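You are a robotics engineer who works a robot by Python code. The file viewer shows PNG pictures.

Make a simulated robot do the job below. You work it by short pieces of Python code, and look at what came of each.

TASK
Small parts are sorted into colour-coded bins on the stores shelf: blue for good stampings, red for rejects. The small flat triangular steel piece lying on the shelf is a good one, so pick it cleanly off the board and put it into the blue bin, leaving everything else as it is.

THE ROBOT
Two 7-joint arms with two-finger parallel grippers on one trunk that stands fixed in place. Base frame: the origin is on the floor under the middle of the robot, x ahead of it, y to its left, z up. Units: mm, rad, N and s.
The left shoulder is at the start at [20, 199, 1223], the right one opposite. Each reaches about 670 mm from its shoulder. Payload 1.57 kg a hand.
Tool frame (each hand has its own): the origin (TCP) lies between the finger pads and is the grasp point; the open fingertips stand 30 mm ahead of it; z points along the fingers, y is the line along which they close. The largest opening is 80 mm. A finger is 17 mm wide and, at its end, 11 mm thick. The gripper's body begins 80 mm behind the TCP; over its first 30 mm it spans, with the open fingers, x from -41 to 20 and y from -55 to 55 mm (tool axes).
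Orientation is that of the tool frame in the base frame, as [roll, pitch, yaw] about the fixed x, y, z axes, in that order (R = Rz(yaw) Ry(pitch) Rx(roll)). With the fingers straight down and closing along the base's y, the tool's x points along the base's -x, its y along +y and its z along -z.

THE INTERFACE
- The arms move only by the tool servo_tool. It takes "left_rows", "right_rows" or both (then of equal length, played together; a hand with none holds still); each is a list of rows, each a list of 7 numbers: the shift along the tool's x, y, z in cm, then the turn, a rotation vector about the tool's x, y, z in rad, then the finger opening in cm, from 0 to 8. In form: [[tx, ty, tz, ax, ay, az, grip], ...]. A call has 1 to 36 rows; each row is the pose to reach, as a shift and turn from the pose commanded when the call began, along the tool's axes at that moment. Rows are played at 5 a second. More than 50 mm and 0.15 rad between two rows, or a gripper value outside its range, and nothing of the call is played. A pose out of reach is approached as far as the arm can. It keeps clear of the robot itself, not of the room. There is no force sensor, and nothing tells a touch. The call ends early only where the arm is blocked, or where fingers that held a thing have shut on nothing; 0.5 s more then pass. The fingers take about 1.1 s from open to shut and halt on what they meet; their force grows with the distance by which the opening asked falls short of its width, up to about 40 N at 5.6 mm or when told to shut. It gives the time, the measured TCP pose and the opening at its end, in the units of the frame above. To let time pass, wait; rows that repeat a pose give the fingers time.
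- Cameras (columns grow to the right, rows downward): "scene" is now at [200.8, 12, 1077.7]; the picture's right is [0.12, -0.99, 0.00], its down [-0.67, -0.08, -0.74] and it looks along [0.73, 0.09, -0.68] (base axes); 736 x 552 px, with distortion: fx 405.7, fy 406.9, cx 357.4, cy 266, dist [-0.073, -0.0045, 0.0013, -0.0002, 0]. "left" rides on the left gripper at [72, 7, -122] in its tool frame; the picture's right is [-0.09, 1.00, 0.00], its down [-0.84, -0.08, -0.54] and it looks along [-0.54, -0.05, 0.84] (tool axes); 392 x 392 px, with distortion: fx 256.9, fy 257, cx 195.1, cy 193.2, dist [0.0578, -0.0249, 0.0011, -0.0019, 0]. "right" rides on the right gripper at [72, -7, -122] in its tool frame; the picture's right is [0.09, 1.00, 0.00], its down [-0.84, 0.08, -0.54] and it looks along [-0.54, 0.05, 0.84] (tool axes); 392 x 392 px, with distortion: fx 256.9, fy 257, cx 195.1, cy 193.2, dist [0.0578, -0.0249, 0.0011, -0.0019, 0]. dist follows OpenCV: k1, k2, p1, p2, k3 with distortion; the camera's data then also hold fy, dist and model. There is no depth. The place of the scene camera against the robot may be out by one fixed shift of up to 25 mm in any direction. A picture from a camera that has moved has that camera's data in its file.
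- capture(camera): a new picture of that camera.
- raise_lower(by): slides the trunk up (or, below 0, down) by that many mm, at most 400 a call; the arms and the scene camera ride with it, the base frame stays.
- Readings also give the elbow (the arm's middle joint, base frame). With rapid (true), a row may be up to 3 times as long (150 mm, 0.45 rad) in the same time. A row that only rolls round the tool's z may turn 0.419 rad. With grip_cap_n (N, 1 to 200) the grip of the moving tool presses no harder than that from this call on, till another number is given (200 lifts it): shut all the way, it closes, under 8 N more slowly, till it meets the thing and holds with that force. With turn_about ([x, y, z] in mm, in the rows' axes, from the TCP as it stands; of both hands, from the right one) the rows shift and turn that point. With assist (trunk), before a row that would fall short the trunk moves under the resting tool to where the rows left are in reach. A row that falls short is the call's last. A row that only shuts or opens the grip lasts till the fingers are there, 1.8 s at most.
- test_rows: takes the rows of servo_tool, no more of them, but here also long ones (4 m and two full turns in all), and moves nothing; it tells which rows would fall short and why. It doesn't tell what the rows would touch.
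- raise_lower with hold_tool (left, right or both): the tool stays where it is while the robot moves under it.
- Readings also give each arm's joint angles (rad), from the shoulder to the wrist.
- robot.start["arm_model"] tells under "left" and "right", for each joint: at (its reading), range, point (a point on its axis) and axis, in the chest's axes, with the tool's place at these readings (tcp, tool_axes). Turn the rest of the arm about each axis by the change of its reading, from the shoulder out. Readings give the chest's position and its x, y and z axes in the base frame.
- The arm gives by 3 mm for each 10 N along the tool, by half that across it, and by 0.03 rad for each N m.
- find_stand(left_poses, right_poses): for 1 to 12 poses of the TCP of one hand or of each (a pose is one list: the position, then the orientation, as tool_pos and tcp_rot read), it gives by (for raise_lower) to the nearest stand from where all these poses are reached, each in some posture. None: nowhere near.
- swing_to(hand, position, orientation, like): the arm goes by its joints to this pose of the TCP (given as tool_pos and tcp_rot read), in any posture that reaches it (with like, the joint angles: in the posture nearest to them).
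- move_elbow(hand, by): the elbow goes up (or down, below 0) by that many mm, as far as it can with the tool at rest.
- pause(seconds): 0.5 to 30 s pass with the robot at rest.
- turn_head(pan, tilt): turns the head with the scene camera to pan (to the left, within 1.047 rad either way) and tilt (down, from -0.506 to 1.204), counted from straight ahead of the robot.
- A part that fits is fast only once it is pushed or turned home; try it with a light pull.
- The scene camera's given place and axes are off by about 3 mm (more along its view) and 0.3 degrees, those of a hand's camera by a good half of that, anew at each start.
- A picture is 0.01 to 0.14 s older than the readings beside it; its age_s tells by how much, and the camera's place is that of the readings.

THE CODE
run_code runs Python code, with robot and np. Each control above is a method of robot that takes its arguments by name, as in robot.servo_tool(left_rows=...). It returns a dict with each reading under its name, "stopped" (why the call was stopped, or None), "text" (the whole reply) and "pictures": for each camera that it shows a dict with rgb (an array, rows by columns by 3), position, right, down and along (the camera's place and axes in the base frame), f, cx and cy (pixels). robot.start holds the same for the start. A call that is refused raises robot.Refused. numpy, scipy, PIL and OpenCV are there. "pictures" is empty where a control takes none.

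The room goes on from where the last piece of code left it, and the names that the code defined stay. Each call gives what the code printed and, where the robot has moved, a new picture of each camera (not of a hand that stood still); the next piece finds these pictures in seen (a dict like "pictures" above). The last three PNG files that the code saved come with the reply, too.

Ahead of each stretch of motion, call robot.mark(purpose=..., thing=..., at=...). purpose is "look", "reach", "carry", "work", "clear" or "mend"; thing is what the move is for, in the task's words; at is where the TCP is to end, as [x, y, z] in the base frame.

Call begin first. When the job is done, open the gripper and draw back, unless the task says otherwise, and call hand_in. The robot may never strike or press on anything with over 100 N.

Request:
begin()

```text
The code runs in /workdir/runs/start0.
time: 0.0
left_tool_pos: [372.4, 221.3, 1045.0]
left_tcp_rot: [-3.141, 0.0, 3.141]
left_finger_gap: 80.0
left_joint angles: [1.192, 0.716, -0.874, 1.625, 1.285, -2.011, 0.745]
left_elbow: [206.4, 341.9, 1167.6]
right_tool_pos: [373.9, -152.0, 1027.2]
right_tcp_rot: [3.139, 0.001, -3.141]
right_finger_gap: 80.2
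right_joint angles: [1.33, 0.593, -1.169, 1.609, -1.766, 1.838, -2.192]
right_elbow: [225.8, -313.2, 1181.8]
trunk travel left (down, up): [-598.0, 642.0]
chest position: [0.5, -0.2, 1223.0]
chest axes: [[1.0, 0.0, 0.0], [0.0, 1.0, 0.0], [0.0, 0.0, 1.0]]
head pan, tilt: [0.119, 0.744]
at 0 s; pictures: scene, right, left
```

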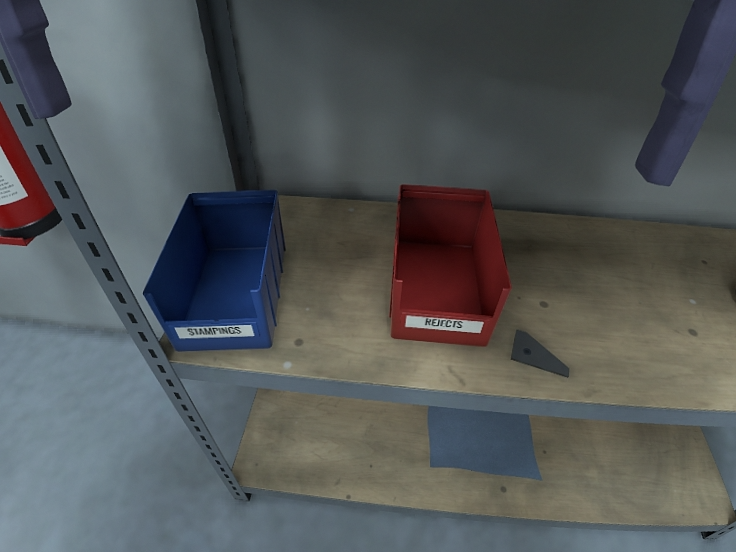

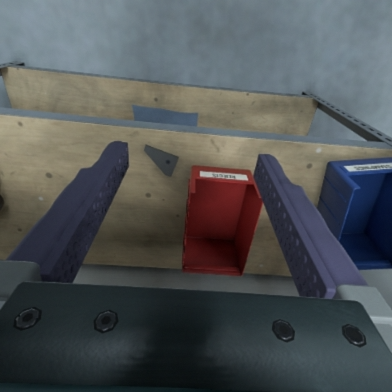

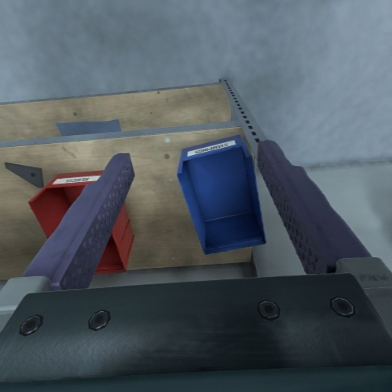

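```python
import cv2, pprint
from PIL import Image
S=robot.start
print(S.keys())
for k,p in S['pictures'].items():
    print(k,{a:(b if a!='rgb' else b.shape) for a,b in p.items()})
pprint.pprint(S['arm_model'])
print(S['text'])
def crop(p,box,s,name):
    im=Image.fromarray(p['rgb']).crop(box); im=im.resize((im.width*s,im.height*s),Image.BICUBIC); im.save(name)
P=S['pictures']
crop(P['scene'],(490,310,590,400),10,'a.png')
crop(P['right'],(130,130,200,190),14,'b.png')
crop(P['left'],(0,145,70,205),14,'c.png')
```

```text
dict_keys(['stopped', 'text', 'time', 'left_tool_pos', 'left_tcp_rot', 'left_finger_gap', 'left_joint angles', 'left_elbow', 'right_tool_pos', 'right_tcp_rot', 'right_finger_gap', 'right_joint angles', 'right_elbow', 'trunk travel left (down, up)', 'chest position', 'chest axes', 'head pan, tilt', 'pictures', 'arm_model'])
scene {'position': array([ 200.8,   12. , 1077.7]), 'right': array([ 0.1184, -0.993 ,  0.    ]), 'down': array([-0.672 , -0.0801, -0.7362]), 'along': array([ 0.731 ,  0.0872, -0.6767]), 'f': 405.7, 'cx': 357.4, 'cy': 266.0, 'fy': 406.9, 'dist': array([-0.073 , -0.0045,  0.0013, -0.0002,  0.    ]), 'model': 'radial', 'age_s': 0.043, 'rgb': (552, 736, 3)}
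right {'position': array([ 301.3, -159.1, 1148.2]), 'right': array([-9.170e-02,  9.958e-01,  1.000e-04]), 'down': array([0.8363, 0.0768, 0.5428]), 'along': array([ 0.5405,  0.0499, -0.8399]), 'f': 256.9, 'cx': 195.1, 'cy': 193.2, 'fy': 257.0, 'dist': array([ 0.0578, -0.0249,  0.0011, -0.0019,  0.    ]), 'model': 'radial', 'age_s': 0.035, 'rgb': (392, 392, 3)}
left {'position': array([ 300.4,  227.2, 1166.9]), 'right': array([ 9.260e-02,  9.957e-01, -2.000e-04]), 'down': array([ 0.8371, -0.0778,  0.5413]), 'along': array([ 0.539 , -0.0503, -0.8408]), 'f': 256.9, 'cx': 195.1, 'cy': 193.2, 'fy': 257.0, 'dist': array([ 0.0578, -0.0249,  0.0011, -0.0019,  0.    ]), 'model': 'radial', 'age_s': 0.044, 'rgb': (392, 392, 3)}
{'left': {'at': [1.19258, 0.71506, -0.87406, 1.6256, 1.28421, -2.0101, 0.74578],
          'axis': [[0.0, -1.0, 0.0],
                   [0.3692, 0.0, 0.9293],
                   [-0.7017, -0.6556, 0.2788],
                   [0.1078, -0.4845, -0.8681],
                   [-0.6648, 0.6141, -0.4253],
                   [-0.6786, -0.7345, 0.0001],
                   [0.0001, 0.0001, 1.0]],
          'point': [[20.0, 137.8, 0.0],
                    [20.0, 198.9, 0.0],
                    [70.4, 246.0, -20.0],
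                    [206.3, 340.6, -55.9],
                    [272.6, 313.5, -32.6],
                    [372.5, 221.3, 31.3],
                    [372.5, 221.3, -23.7]],
          'range': [[-1.15192, 2.96706],
                    [-0.40143, 2.56563],
                    [-2.56563, 2.56563],
                    [0.03491, 2.51327],
                    [-2.86234, 2.86234],
                    [-2.00713, 2.00713],
                    [-3.00197, 3.00197]],
          'slides': [False, False, False, False, False, False, False],
          'tcp': [372.4, 221.3, -178.7],
          'tool_axes': [[-1.0, 0.0001, 0.0001],
                        [0.0001, 1.0, -0.0001],
                        [-0.0001, -0.0001, -1.0]]},
 'right': {'at': [1.32959,
                  0.59306,
                  -1.1692,
                  1.60937,
                  -1.7668,
                  1.83696,
                  -2.19196],
           'axis': [[0.0, -1.0, 0.0],
                    [-0.2388, 0.0, -0.9711],
                    [0.8052, -0.559, -0.198],
                    [0.0077, -0.3241, 0.946],
                    [0.5614, 0.7843, 0.2641],
                    [-0.8132, 0.582, 0.0002],
                    [0.0005, 0.001, -1.0]],
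           'point': [[20.0, -137.8, 0.0],
                     [20.0, -198.9, 0.0],
                     [77.8, -239.1, -14.2],
                     [228.1, -312.7, -40.6],
                     [289.5, -271.1, -26.9],
                     [373.8, -153.3, 12.8],
                     [373.8, -153.3, -42.2]],
           'range': [[-1.15192, 2.96706],
                     [-0.40143, 2.56563],
                     [-2.56563, 2.56563],
                     [0.03491, 2.51327],
                     [-2.86234, 2.86234],
                     [-2.00713, 2.00713],
                     [-3.00197, 3.00197]],
           'slides': [False, False, False, False, False, False, False],
           'tcp': [373.9, -153.1, -197.2],
           'tool_axes': [[-1.0, 0.0001, -0.0005],
                         [0.0001, 1.0, 0.001],
                         [0.0005, 0.001, -1.0]]}}
time: 0.0
left_tool_pos: [372.4, 221.3, 1045.0]
left_tcp_rot: [-3.141, 0.0, 3.141]
left_finger_gap: 80.0
left_joint angles: [1.192, 0.716, -0.874, 1.625, 1.285, -2.011, 0.745]
left_elbow: [206.4, 341.9, 1167.6]
right_tool_pos: [373.9, -152.0, 1027.2]
right_tcp_rot: [3.139, 0.001, -3.141]
right_finger_gap: 80.2
right_joint angles: [1.33, 0.593, -1.169, 1.609, -1.766, 1.838, -2.192]
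right_elbow: [225.8, -313.2, 1181.8]
trunk travel left (down, up): [-598.0, 642.0]
chest position: [0.5, -0.2, 1223.0]
chest axes: [[1.0, 0.0, 0.0], [0.0, 1.0, 0.0], [0.0, 0.0, 1.0]]
head pan, tilt: [0.119, 0.744]
at 0 s; pictures: a.png, b.png, c.png
```

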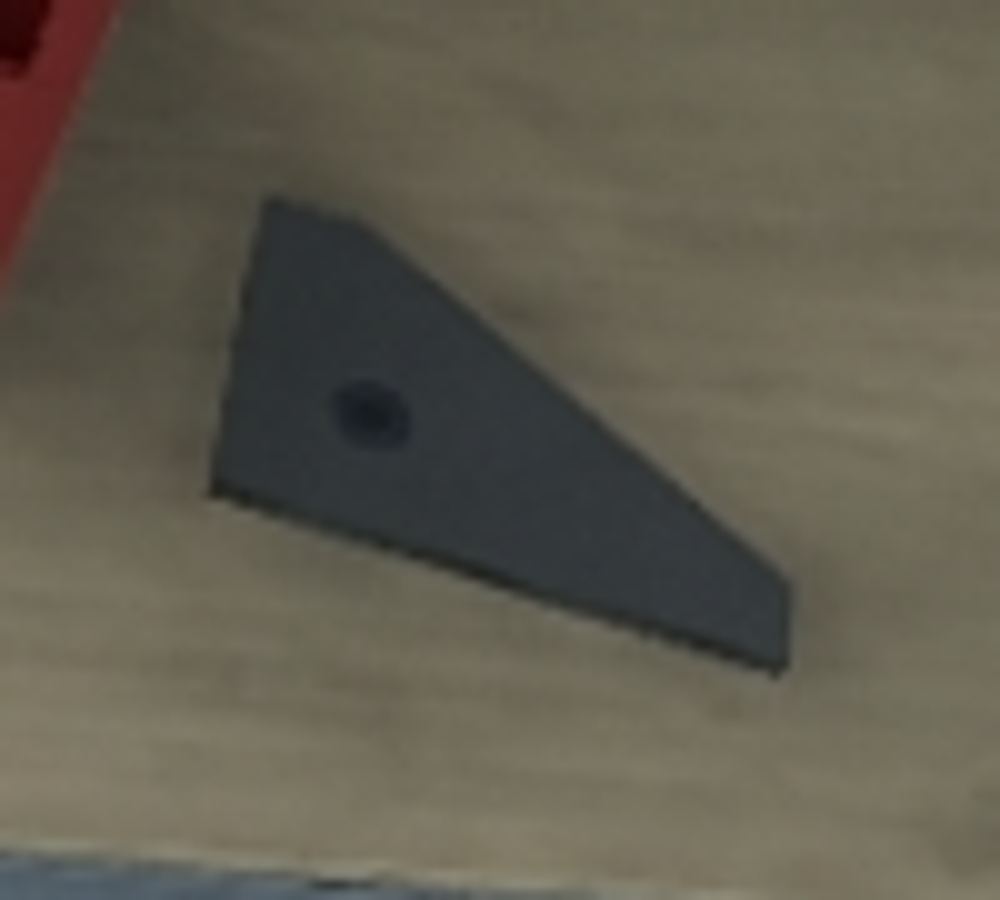

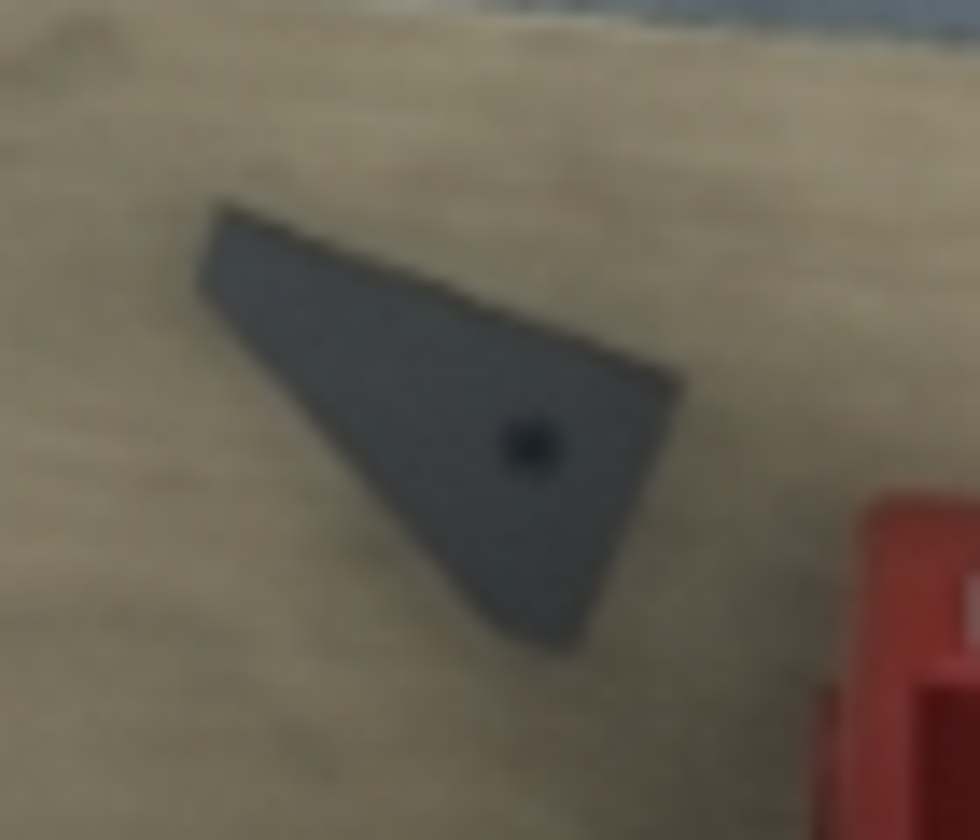

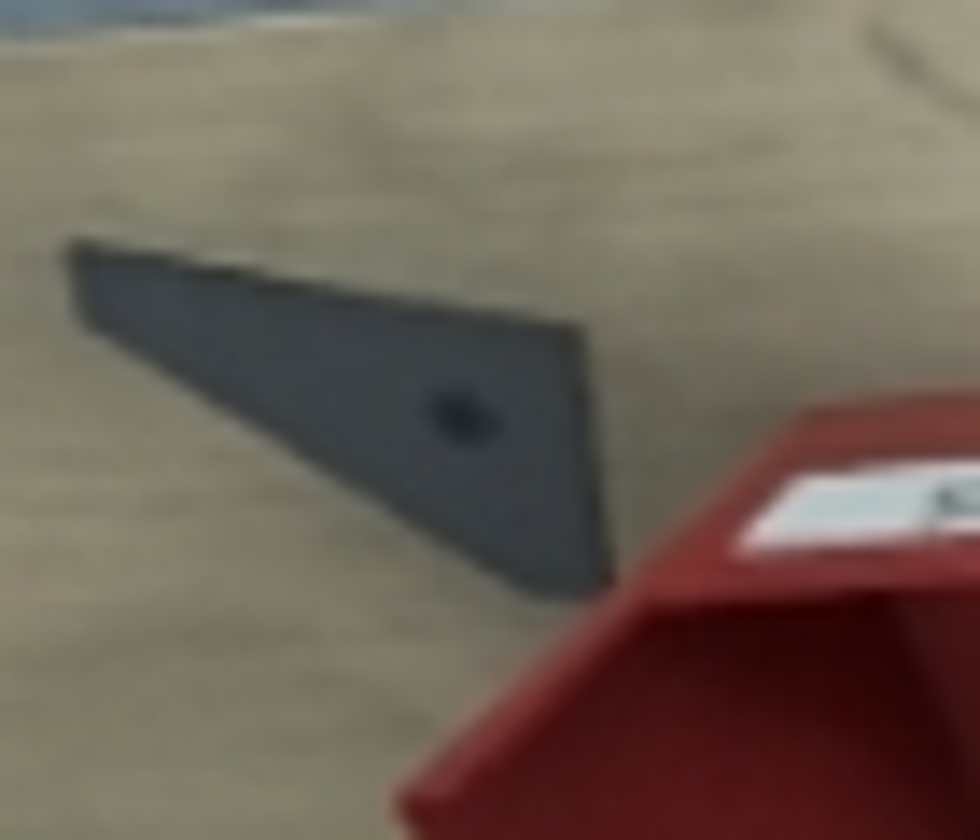

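```python
from scipy.spatial.transform import Rotation as Rot
def K(p): return np.array([[p['f'],0,p['cx']],[0,p['fy'],p['cy']],[0,0,1.]])
def RC(p): return np.array([p['right'],p['down'],p['along']]).T
def ray(p,uv):
    n=cv2.undistortPointsIter(np.array([[uv]],float),K(p),np.array(p['dist'],float),None,None,(3,100,1e-9))[0,0]
    d=RC(p)@np.array([n[0],n[1],1]); return np.array(p['position'],float),d/np.linalg.norm(d)
def proj(p,X):
    X=np.atleast_2d(np.array(X,float)); c=(X-p['position'])@RC(p)
    return cv2.projectPoints(c,np.zeros(3),np.zeros(3),K(p),np.array(p['dist'],float))[0][:,0]
def tri(obs):
    A=np.zeros((3,3));b=np.zeros(3);rs=[ray(p,uv) for p,uv in obs]
    for o,d in rs:
        M=np.eye(3)-np.outer(d,d);A+=M;b+=M@o
    X=np.linalg.solve(A,b)
    return X,[float(np.linalg.norm(np.cross(X-o,d))) for o,d in rs]
def onz(p,uv,z):
    o,d=ray(p,uv);return o+d*(z-o[2])/d[2]
np.set_printoptions(precision=1,suppress=True)
def cp(x0,y0,s,pts): return [(x0+x/s-.5,y0+y/s-.5) for x,y in pts]
sc=cp(490,310,10,[(210,482),(265,198),(358,220),(793,580),(785,663),(370,413)])
rt=cp(130,130,14,[(688,390),(578,655),(500,635),(195,285),(222,210),(531,446)])
lf=cp(0,145,14,[(580,330),(612,590),(525,598),(85,320),(65,248),(462,418)])
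for i in range(6):
    print(i,'RL',tri([(P['right'],rt[i]),(P['left'],lf[i])]),'all',tri([(P['right'],rt[i]),(P['left'],lf[i]),(P['scene'],sc[i])]))
crop(P['scene'],(120,160,320,380),5,'a.png')
crop(P['left'],(160,120,290,270),7,'b.png')
crop(P['right'],(170,140,392,290),5,'c.png')
```

```text
0 RL (array([ 558.9, -173.8,  597.5]), [0.8390184347249637, 0.8390184347249531]) all (array([ 559.4, -171.7,  594.6]), [2.7185660223170878, 3.231388801847538, 5.442078581624373])
1 RL (array([ 610.8, -190. ,  597.6]), [1.0736962143965654, 1.0736962143966615]) all (array([ 611.4, -187.7,  595.6]), [2.9225356280803205, 3.0432630794785074, 5.358395079189503])
2 RL (array([ 608.2, -203.5,  600.1]), [0.23399045122190532, 0.2339904512219296]) all (array([ 609. , -201.5,  596.7]), [2.3868740154458066, 3.7587210447593398, 5.972894170625238])
3 RL (array([ 548.6, -255.1,  597.8]), [0.030638914413212964, 0.030638914413137847]) all (array([ 549.3, -253. ,  595.5]), [2.4000849941944264, 3.112290795604427, 5.345170597726326])
4 RL (array([ 534.4, -250.2,  599.6]), [0.05482966977627666, 0.05482966977649186]) all (array([ 535.1, -248.3,  596.5]), [2.3898526203268804, 3.46453214088799, 5.6786621150699785])
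5 RL (array([ 572. , -199.4,  599.2]), [0.18327618047306232, 0.18327618047298436]) all (array([ 572.6, -197.1,  596.4]), [2.549319311466342, 3.60708076754409, 5.959694492838885])
at 0 s; pictures: a.png, b.png, c.png
```

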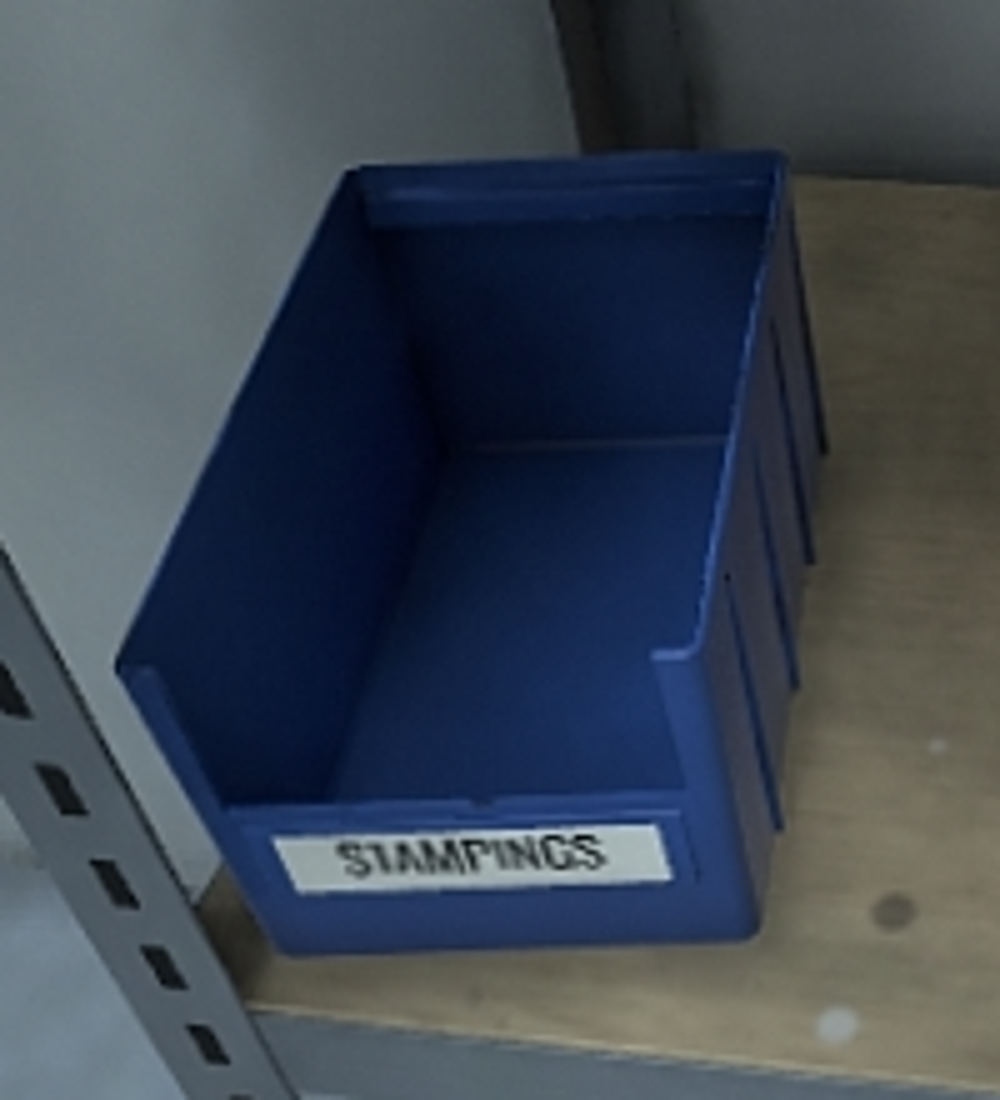

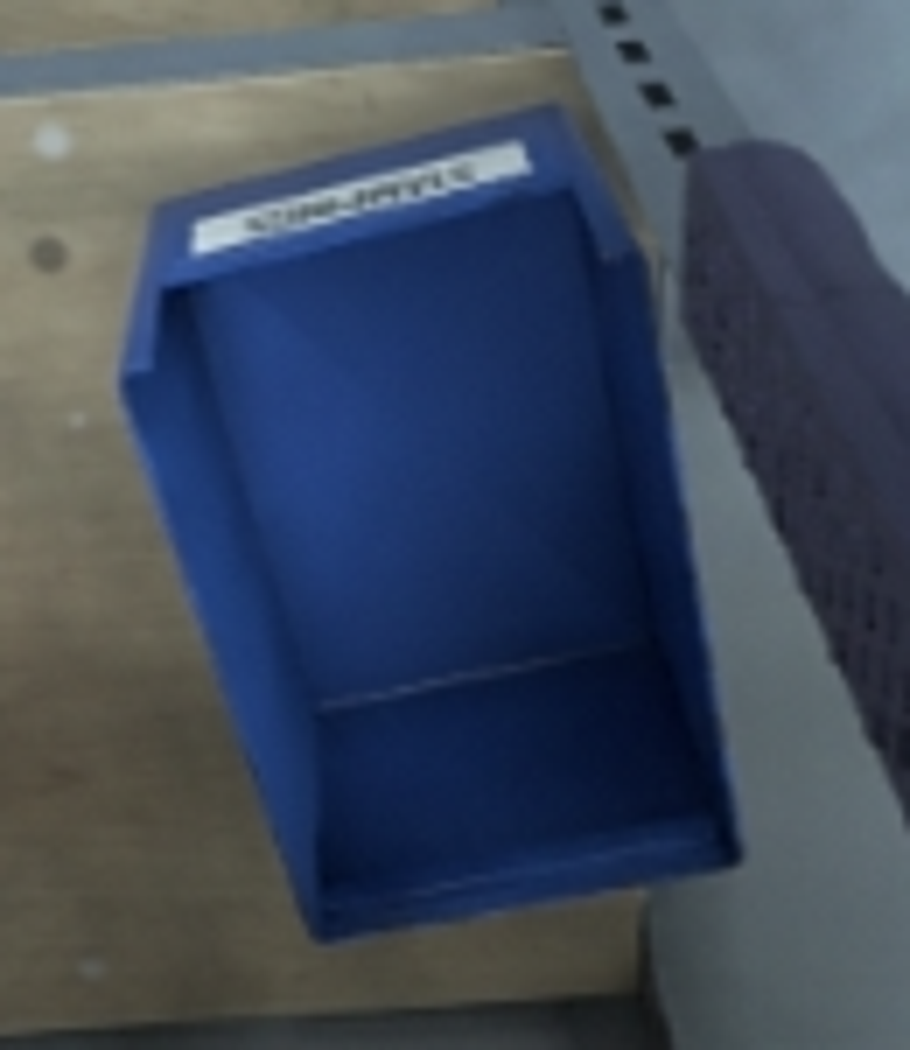

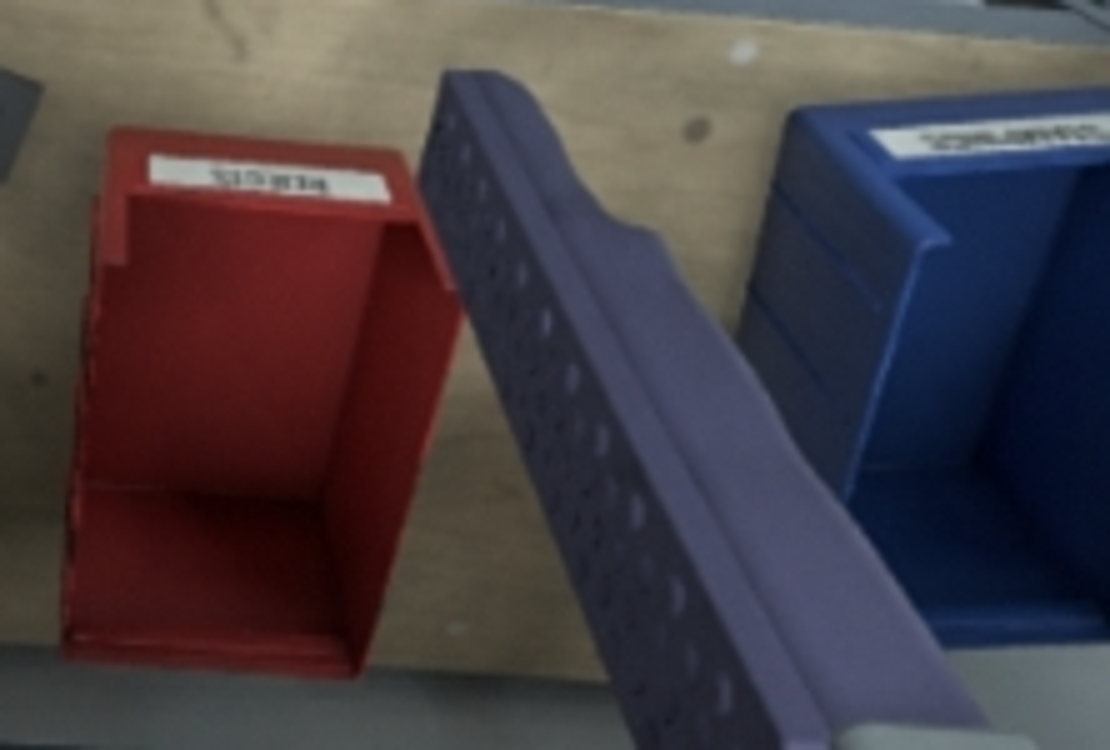

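```python
s_=lambda x,y: cp(120,160,5,[(x,y)])[0]
l_=lambda x,y: cp(160,120,7,[(x,y)])[0]
r_=lambda x,y: cp(170,140,5,[(x,y)])[0]
pts={
'white':dict(scene=s_(837,1025),left=l_(51,142),right=r_(742,51)),
'dark':dict(scene=s_(892,911),left=l_(48,256),right=r_(696,129)),
'whiteback':dict(left=l_(92,968),right=r_(457,628)),
'blueFRtop':dict(scene=s_(697,655),left=l_(122,378),right=r_(922,246)),
'blueFRtopin':dict(scene=s_(654,655),left=l_(153,370),right=r_(949,241)),
'blueFLtop':dict(scene=s_(118,668),left=l_(640,250)),
'blueBRtop':dict(scene=s_(785,152),left=l_(315,942)),
'blueBLtop':dict(scene=s_(348,170),left=l_(742,862)),
'bluelipR':dict(scene=s_(683,788),left=l_(163,291),right=r_(897,181)),
'bluelipL':dict(scene=s_(225,805),left=l_(574,186)),
'labR_b':dict(scene=s_(672,879),left=l_(197,218),right=r_(867,131)),
'labR_t':dict(scene=s_(659,824),left=l_(190,255),right=r_(893,159)),
}
for i in range(6): pts['p%d'%i]=dict(scene=sc[i],left=lf[i],right=rt[i])
from scipy.optimize import least_squares
def shifted(p,d):
    q=dict(p);q['position']=p['position']+d;return q
def res(d):
    r=[]
    for n,o in pts.items():
        if len(o)==3:
            X,_=tri([(P[c],o[c]) for c in('left','right')])
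            r+=list(proj(shifted(P['scene'],d),X)[0]-o['scene'])
    return r
f=least_squares(res,np.zeros(3));print(f.x,np.std(f.fun))
dS=f.x
P2=dict(P);P2['scene']=shifted(P['scene'],dS)
for n,o in pts.items():
    X,e=tri([(P2[c],uv) for c,uv in o.items()]);print(n,X,np.array(e))
crop(P['scene'],(370,170,530,360),5,'a.png')
Image.fromarray(P['scene']['rgb']).resize((1472,1104),Image.BICUBIC).save('b.png')
Image.fromarray(P['left']['rgb']).resize((1176,1176),Image.BICUBIC).save('c.png')
```

```text
[ 0.3 -7.1  7.1] 1.0390771014967006
white [512.4 141.8 597.8] [0.5 0.3 0.3]
dark [552.7 134.6 598.1] [0.9 0.4 0.6]
whiteback [900.2 100.7 596.3] [0.7 0.7]
blueFRtop [536.8 169.5 720.8] [1.3 0.4 1.1]
blueFRtopin [534.  178.8 721.9] [1.  1.  0.1]
blueFLtop [510.5 312.5 723.1] [0.1 0.1]
blueBRtop [760.1 207.1 723.9] [0.1 0.1]
blueBLtop [736.3 351.5 722.9] [0.2 0.2]
bluelipR [531.7 179.9 675.9] [2.5 1.1 1.8]
bluelipL [513.5 303.4 668.5] [0.4 0.4]
labR_b [529.6 189.2 633.8] [0.4 1.1 0.9]
labR_t [530.  187.9 658.9] [0.8 0.6 1.1]
p0 [ 558.9 -173.7  598.5] [0.8 1.3 0.5]
p1 [ 610.5 -189.6  599.7] [1.6 2.  0.5]
p2 [ 608.1 -203.3  600.9] [0.5 0.2 0.5]
p3 [ 548.4 -254.5  600. ] [1.5 1.  0.7]
p4 [ 534.3 -249.8  601. ] [0.9 0.6 0.5]
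p5 [ 571.9 -199.   600.4] [0.9 0.4 0.7]
at 0 s; pictures: a.png, b.png, c.png
```

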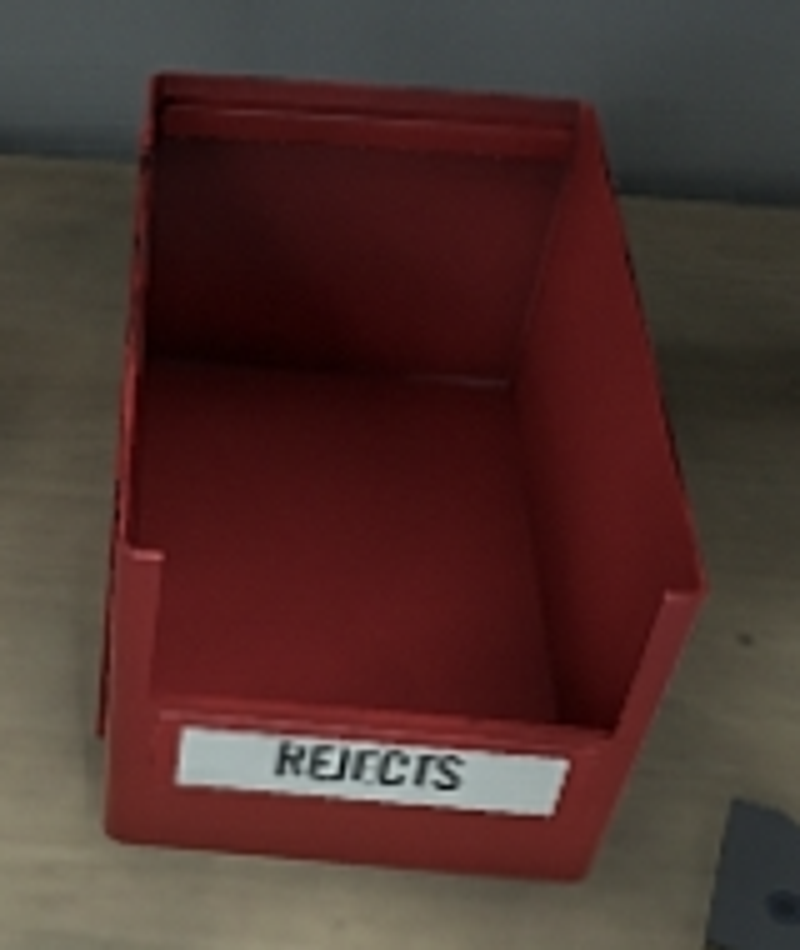

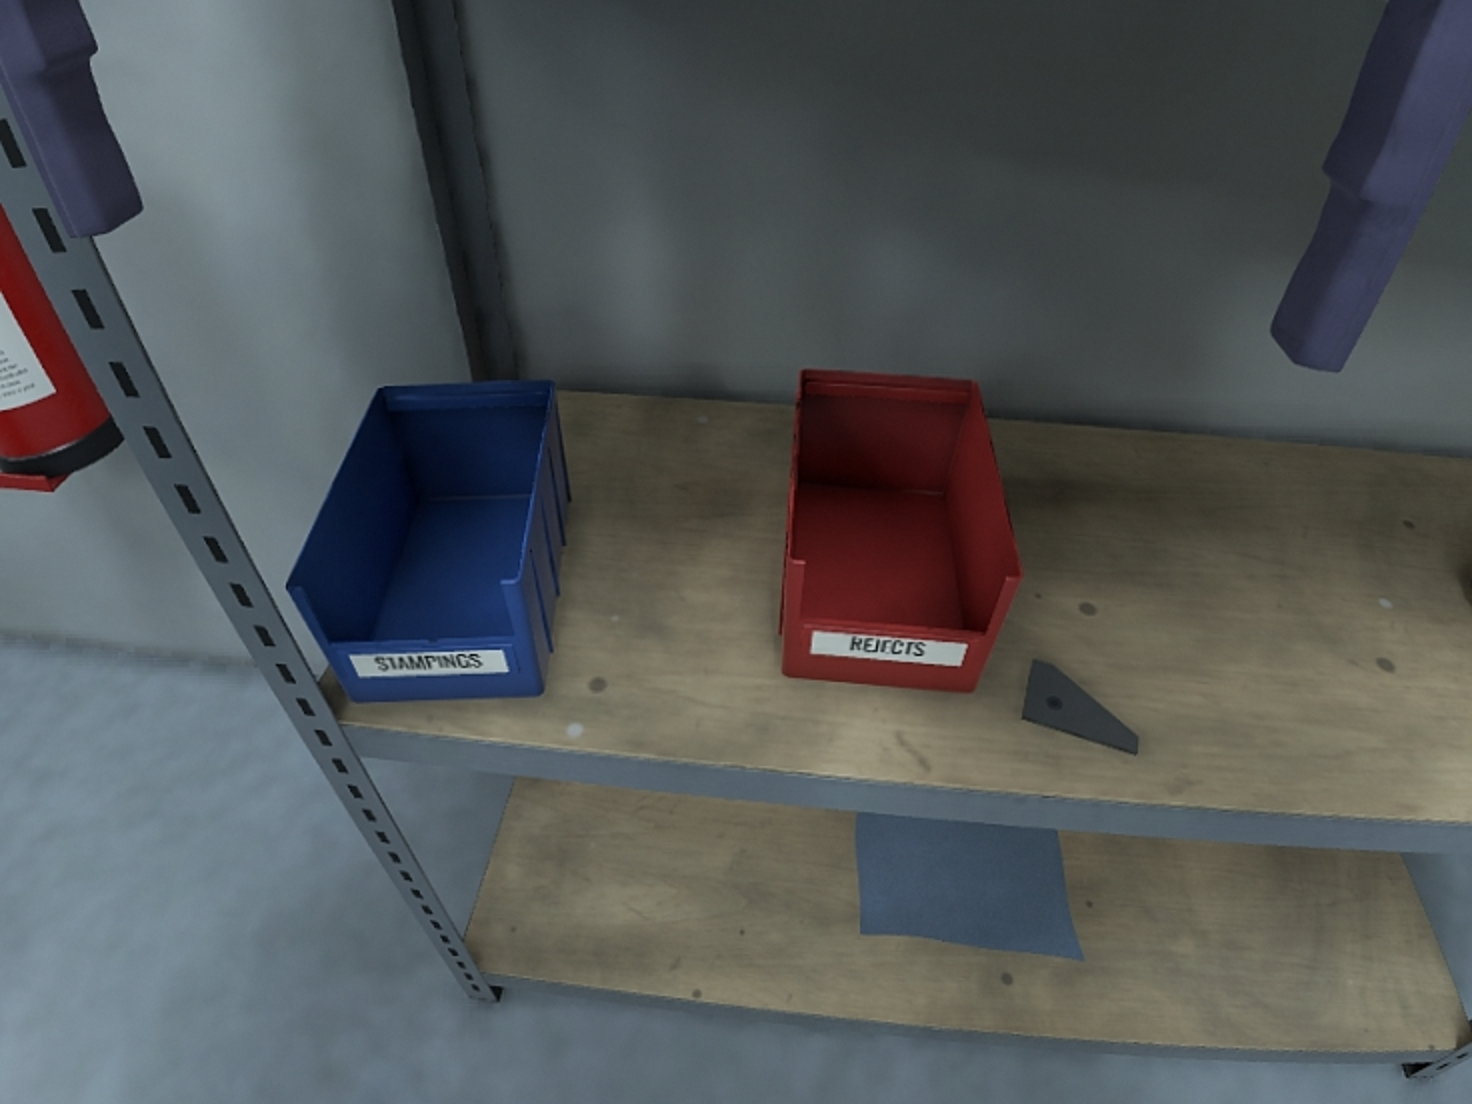

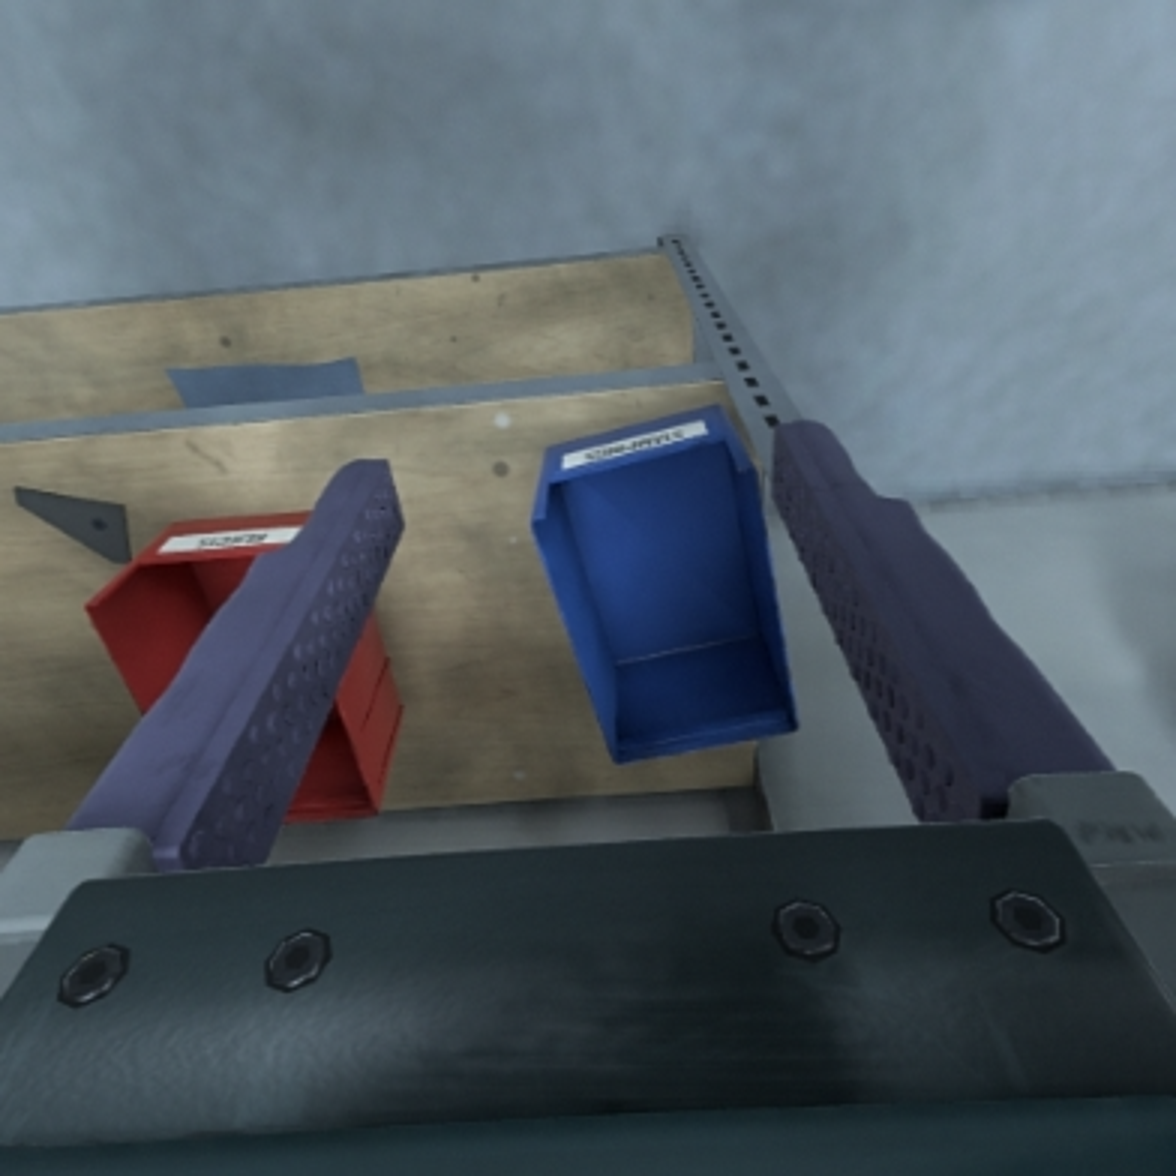

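```python
def Rof(rpy): return Rot.from_euler('xyz',rpy).as_matrix()
def rpy(R): return Rot.from_matrix(R).as_euler('xyz')
def tool(yaw,phi,flip=False,roll=0):
    yaw,phi,roll=np.radians([yaw,phi,roll])
    a=np.array([np.cos(yaw),np.sin(yaw),0]);z=a*np.cos(phi)+np.array([0,0,-np.sin(phi)])
    y=np.array([-a[1],a[0],0])*(-1 if flip else 1);R=np.array([np.cross(y,z),y,z]).T
    return R@Rot.from_rotvec([0,0,roll]).as_matrix()
for yaw,phi in [(73,90),(41,90),(41,60),(41,55),(41,50),(41,45),(41,35),(73,45),(73,30)]:
    R=tool(yaw,phi);p=np.array([576,-194,603])-30*R[:,2]
    r=robot.find_stand(right_poses=[list(p)+list(rpy(R))]);print('R pick',yaw,phi,r['text'][:150])
for yaw,phi in [(38,45),(38,30),(38,10)]:
    R=tool(yaw,phi);p=np.array([580,235,610])-30*R[:,2]
    r=robot.find_stand(right_poses=[list(p)+list(rpy(R))]);print('R bin',yaw,phi,r['text'][:150])
for yaw,phi in [(10,60),(10,50),(10,45)]:
    R=tool(yaw,phi);p=np.array([600,254,615])-30*R[:,2]
    r=robot.find_stand(left_poses=[list(p)+list(rpy(R))]);print('L bin',yaw,phi,r['text'][:150])
for uv in [(172,363),(400,387),(700,410)]: print('edge',onz(P2['scene'],uv,597))
for uv in cp(370,170,5,[(105,838),(583,882)]): print('red',onz(P2['scene'],uv,597))
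crop(P['right'],(70,130,150,230),10,'a.png')
crop(P['right'],(240,140,320,240),10,'b.png')
crop(P['scene'],(620,60,736,200),7,'c.png')
```

```text
R pick 73 90 by: None
R pick 41 90 by: None
R pick 41 60 by: None
R pick 41 55 by: None
R pick 41 50 by: None
R pick 41 45 by: None
R pick 41 35 by: -500.0
R pick 73 45 by: None
R pick 73 30 by: None
R bin 38 45 by: None
R bin 38 30 by: None
R bin 38 10 by: None
L bin 10 60 by: None
L bin 10 50 by: -400.0
L bin 10 45 by: -400.0
edge [493.5 307.5 597. ]
edge [496.1 -17.8 597. ]
edge [ 498.1 -428.3  597. ]
red [578.4   0.  597. ]
red [ 578.2 -141.5  597. ]
at 0 s; pictures: scene, a.png, b.png, c.png
```

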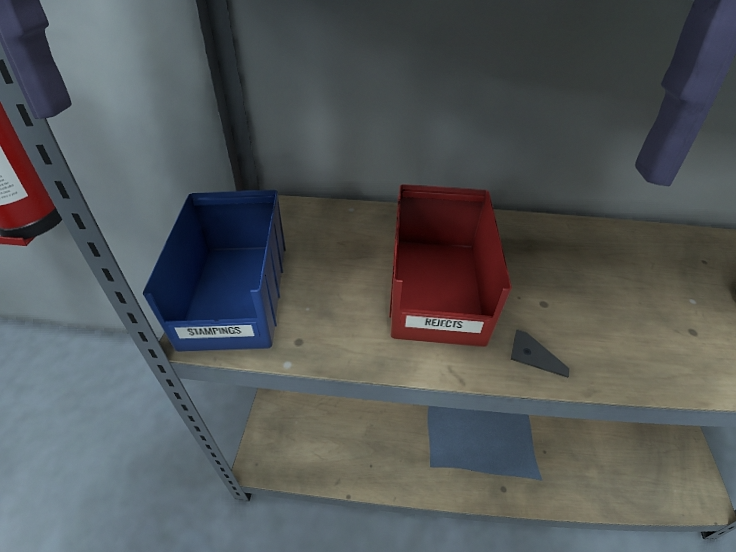

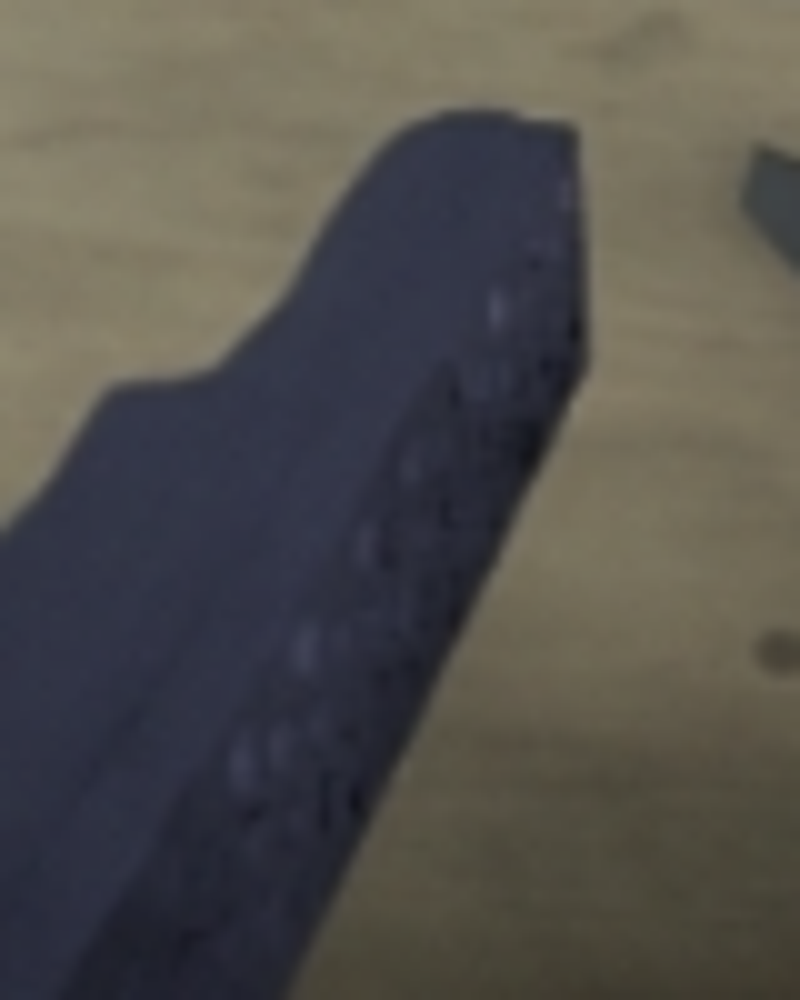

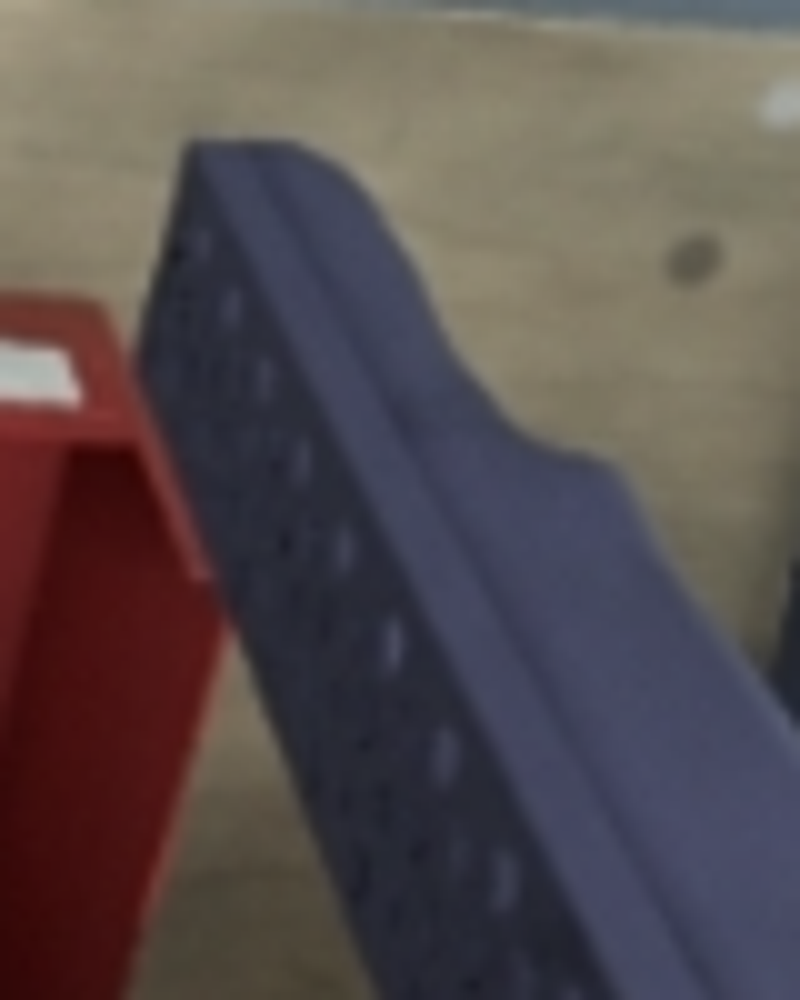

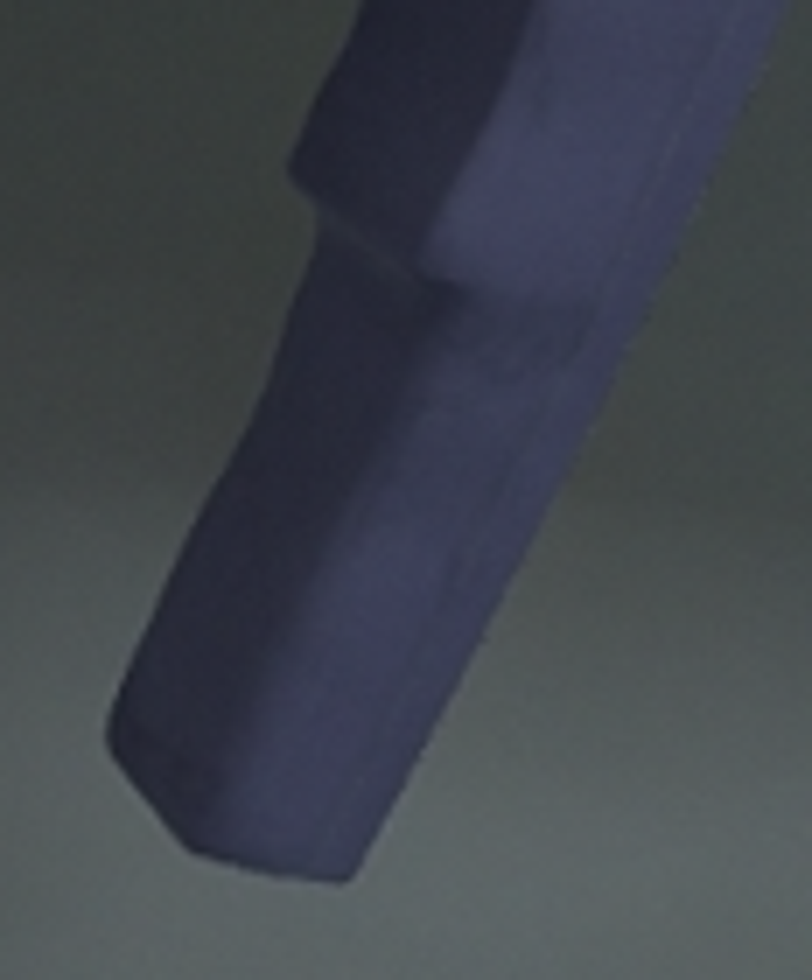

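```python
AM=S['arm_model']
def fk(h,q,full=False):
    m=AM[h];R=np.eye(3);t=np.zeros(3);pts=[]
    for i in range(7):
        a=np.array(m['axis'][i]);a=a/np.linalg.norm(a);p=np.array(m['point'][i])
        pts.append(R@p+t)
        Ri=Rot.from_rotvec(a*(q[i]-m['at'][i])).as_matrix();ti=p-Ri@p
        t=R@ti+t;R=R@Ri
    T=R@np.array(m['tcp'])+t;Rt=R@np.array(m['tool_axes']).T
    return (T,Rt,pts) if full else (T,Rt)
def ik(h,p,R,cz,q0=None,w=0.5):
    m=AM[h];lo,hi=np.array(m['range']).T
    q0=np.clip(np.array(m['at'] if q0 is None else q0),lo+1e-3,hi-1e-3)
    def f(q):
        T,Rt=fk(h,q);return np.r_[T+[0,0,cz]-p,200*Rot.from_matrix(Rt@R.T).as_rotvec(),w*(q-q0)]
    s=least_squares(f,q0,bounds=(lo,hi));return s.x,np.linalg.norm(s.fun[:6])
np.set_printoptions(precision=2,suppress=True)
for cz in (823,773,723):
  for yaw,phi in [(41,50),(41,45),(41,40),(41,35),(41,30),(41,25)]:
    R=tool(yaw,phi);p=np.array([576,-194,597.5])-30*R[:,2]-8.5*R[:,0]
    q,e=ik('right',p,R,cz);w=p-210*R[:,2]
    print(cz,yaw,phi,q,round(e,1),'d',round(np.linalg.norm(w-[20,-199,cz])),'elbow',fk('right',q,True)[2][3]+[0,0,cz])
for phi in (44,42,40,38,36,33,30,27):
  for flip in (False,True):
    R=tool(41,phi);p=np.array([576,-194,597.5])-30*R[:,2]-8.5*R[:,0];R=tool(41,phi,flip)
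    print(phi,flip,robot.find_stand(right_poses=[list(p)+list(rpy(R))])['text'])
# finger corners in tool frame
Rr=Rof(S['right_tcp_rot']);pr=np.array(S['right_tool_pos'])
for uv,y in [(cp(70,130,10,[(578,125)])[0],-40),(cp(70,130,10,[(592,365)])[0],-40),(cp(70,130,10,[(285,1000)])[0],-40),(cp(240,140,10,[(190,142)])[0],40),(cp(240,140,10,[(135,365)])[0],40),(cp(240,140,10,[(380,1000)])[0],40),(cp(240,140,10,[(625,1000)])[0],40)]:
    o,d=ray(P['right'],uv);o=Rr.T@(o-pr);d=Rr.T@d
    print(o+d*(y-o[1])/d[1], o+d*(30-o[2])/d[2],o)
```

```text
823 41 50 [ 1.74  0.69 -2.07  1.31 -1.57  0.47 -3.  ] 52.6 d 455 elbow [ 218.79 -332.94  843.49]
823 41 45 [ 1.74  0.72 -2.13  1.34 -1.57  0.34 -3.  ] 49.0 d 447 elbow [ 213.86 -340.15  842.21]
823 41 40 [ 1.74  0.75 -2.19  1.37 -1.57  0.2  -3.  ] 45.9 d 441 elbow [ 209.81 -345.78  840.34]
823 41 35 [ 1.74  0.76 -2.25  1.38 -1.57  0.05 -3.  ] 43.2 d 436 elbow [ 206.9  -349.77  837.53]
823 41 30 [ 1.67  0.64 -2.39  0.94 -2.72 -0.52 -1.74] 0.0 d 434 elbow [ 223.39 -327.49  824.42]
823 41 25 [ 1.57  0.7  -2.23  0.95 -2.7  -0.52 -1.86] 0.0 d 433 elbow [ 216.04 -337.53  807.02]
773 41 50 [ 1.79  0.73 -1.95  1.35 -1.57  0.63 -3.  ] 55.2 d 454 elbow [ 212.35 -339.45  806.93]
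773 41 45 [ 1.8   0.77 -2.    1.39 -1.57  0.5  -3.  ] 51.5 d 444 elbow [ 206.14 -347.87  805.62]
773 41 40 [ 1.81  0.8  -2.07  1.43 -1.57  0.37 -3.  ] 48.2 d 436 elbow [ 200.62 -354.77  804.36]
773 41 35 [ 1.82  0.83 -2.14  1.45 -1.57  0.22 -3.  ] 45.3 d 430 elbow [ 196.26 -359.98  802.86]
773 41 30 [ 1.82  0.84 -2.21  1.46 -1.57  0.07 -3.  ] 42.7 d 425 elbow [ 193.38 -363.45  800.68]
773 41 25 [ 1.78  0.73 -2.36  1.07 -2.71 -0.5  -1.75] 0.0 d 422 elbow [ 210.58 -344.17  794.91]
723 41 50 [ 1.83  0.74 -1.81  1.35 -1.57  0.8  -3.  ] 59.1 d 458 elbow [ 208.63 -341.55  767.4 ]
723 41 45 [ 1.84  0.79 -1.85  1.4  -1.57  0.68 -3.  ] 55.0 d 447 elbow [ 201.56 -351.14  764.99]
723 41 40 [ 1.84  0.83 -1.91  1.45 -1.57  0.55 -3.  ] 51.5 d 437 elbow [ 194.68 -359.48  763.03]
723 41 35 [ 1.85  0.87 -1.98  1.48 -1.57  0.41 -3.  ] 48.4 d 429 elbow [ 188.54 -366.29  761.49]
723 41 30 [ 1.87  0.9  -2.05  1.51 -1.57  0.25 -3.  ] 45.6 d 422 elbow [ 183.67 -371.34  760.17]
723 41 25 [ 1.87  0.91 -2.13  1.52 -1.57  0.1  -3.  ] 43.1 d 417 elbow [ 180.53 -374.59  758.6 ]
44 False by: None
44 True by: None
42 False by: None
42 True by: None
40 False by: -500.0
40 True by: -500.0
38 False by: -500.0
38 True by: -500.0
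36 False by: -500.0
36 True by: -500.0
33 False by: -500.0
33 True by: -500.0
30 False by: -500.0
30 True by: -500.0
27 False by: -500.0
27 True by: -500.0
[ 14.69 -40.    16.53] [  9.03 -43.26  30.  ] [  72.48   -6.74 -121.09]
[ -0.39 -40.    16.55] [ -7.51 -43.25  30.  ] [  72.48   -6.74 -121.09]
[ -0.66 -40.   -40.17] [-64.09 -68.84  30.  ] [  72.48   -6.74 -121.09]
[ 7.68 40.   32.88] [ 8.89 39.13 30.  ] [  72.48   -6.74 -121.09]
[-8.83 40.   32.91] [-7.3  39.12 30.  ] [  72.48   -6.74 -121.09]
[ -8.97  40.   -29.26] [-61.53  70.16  30.  ] [  72.48   -6.74 -121.09]
[  8.    40.   -47.33] [-59.6   89.01  30.  ] [  72.48   -6.74 -121.09]
at 0 s; pictures: scene
```

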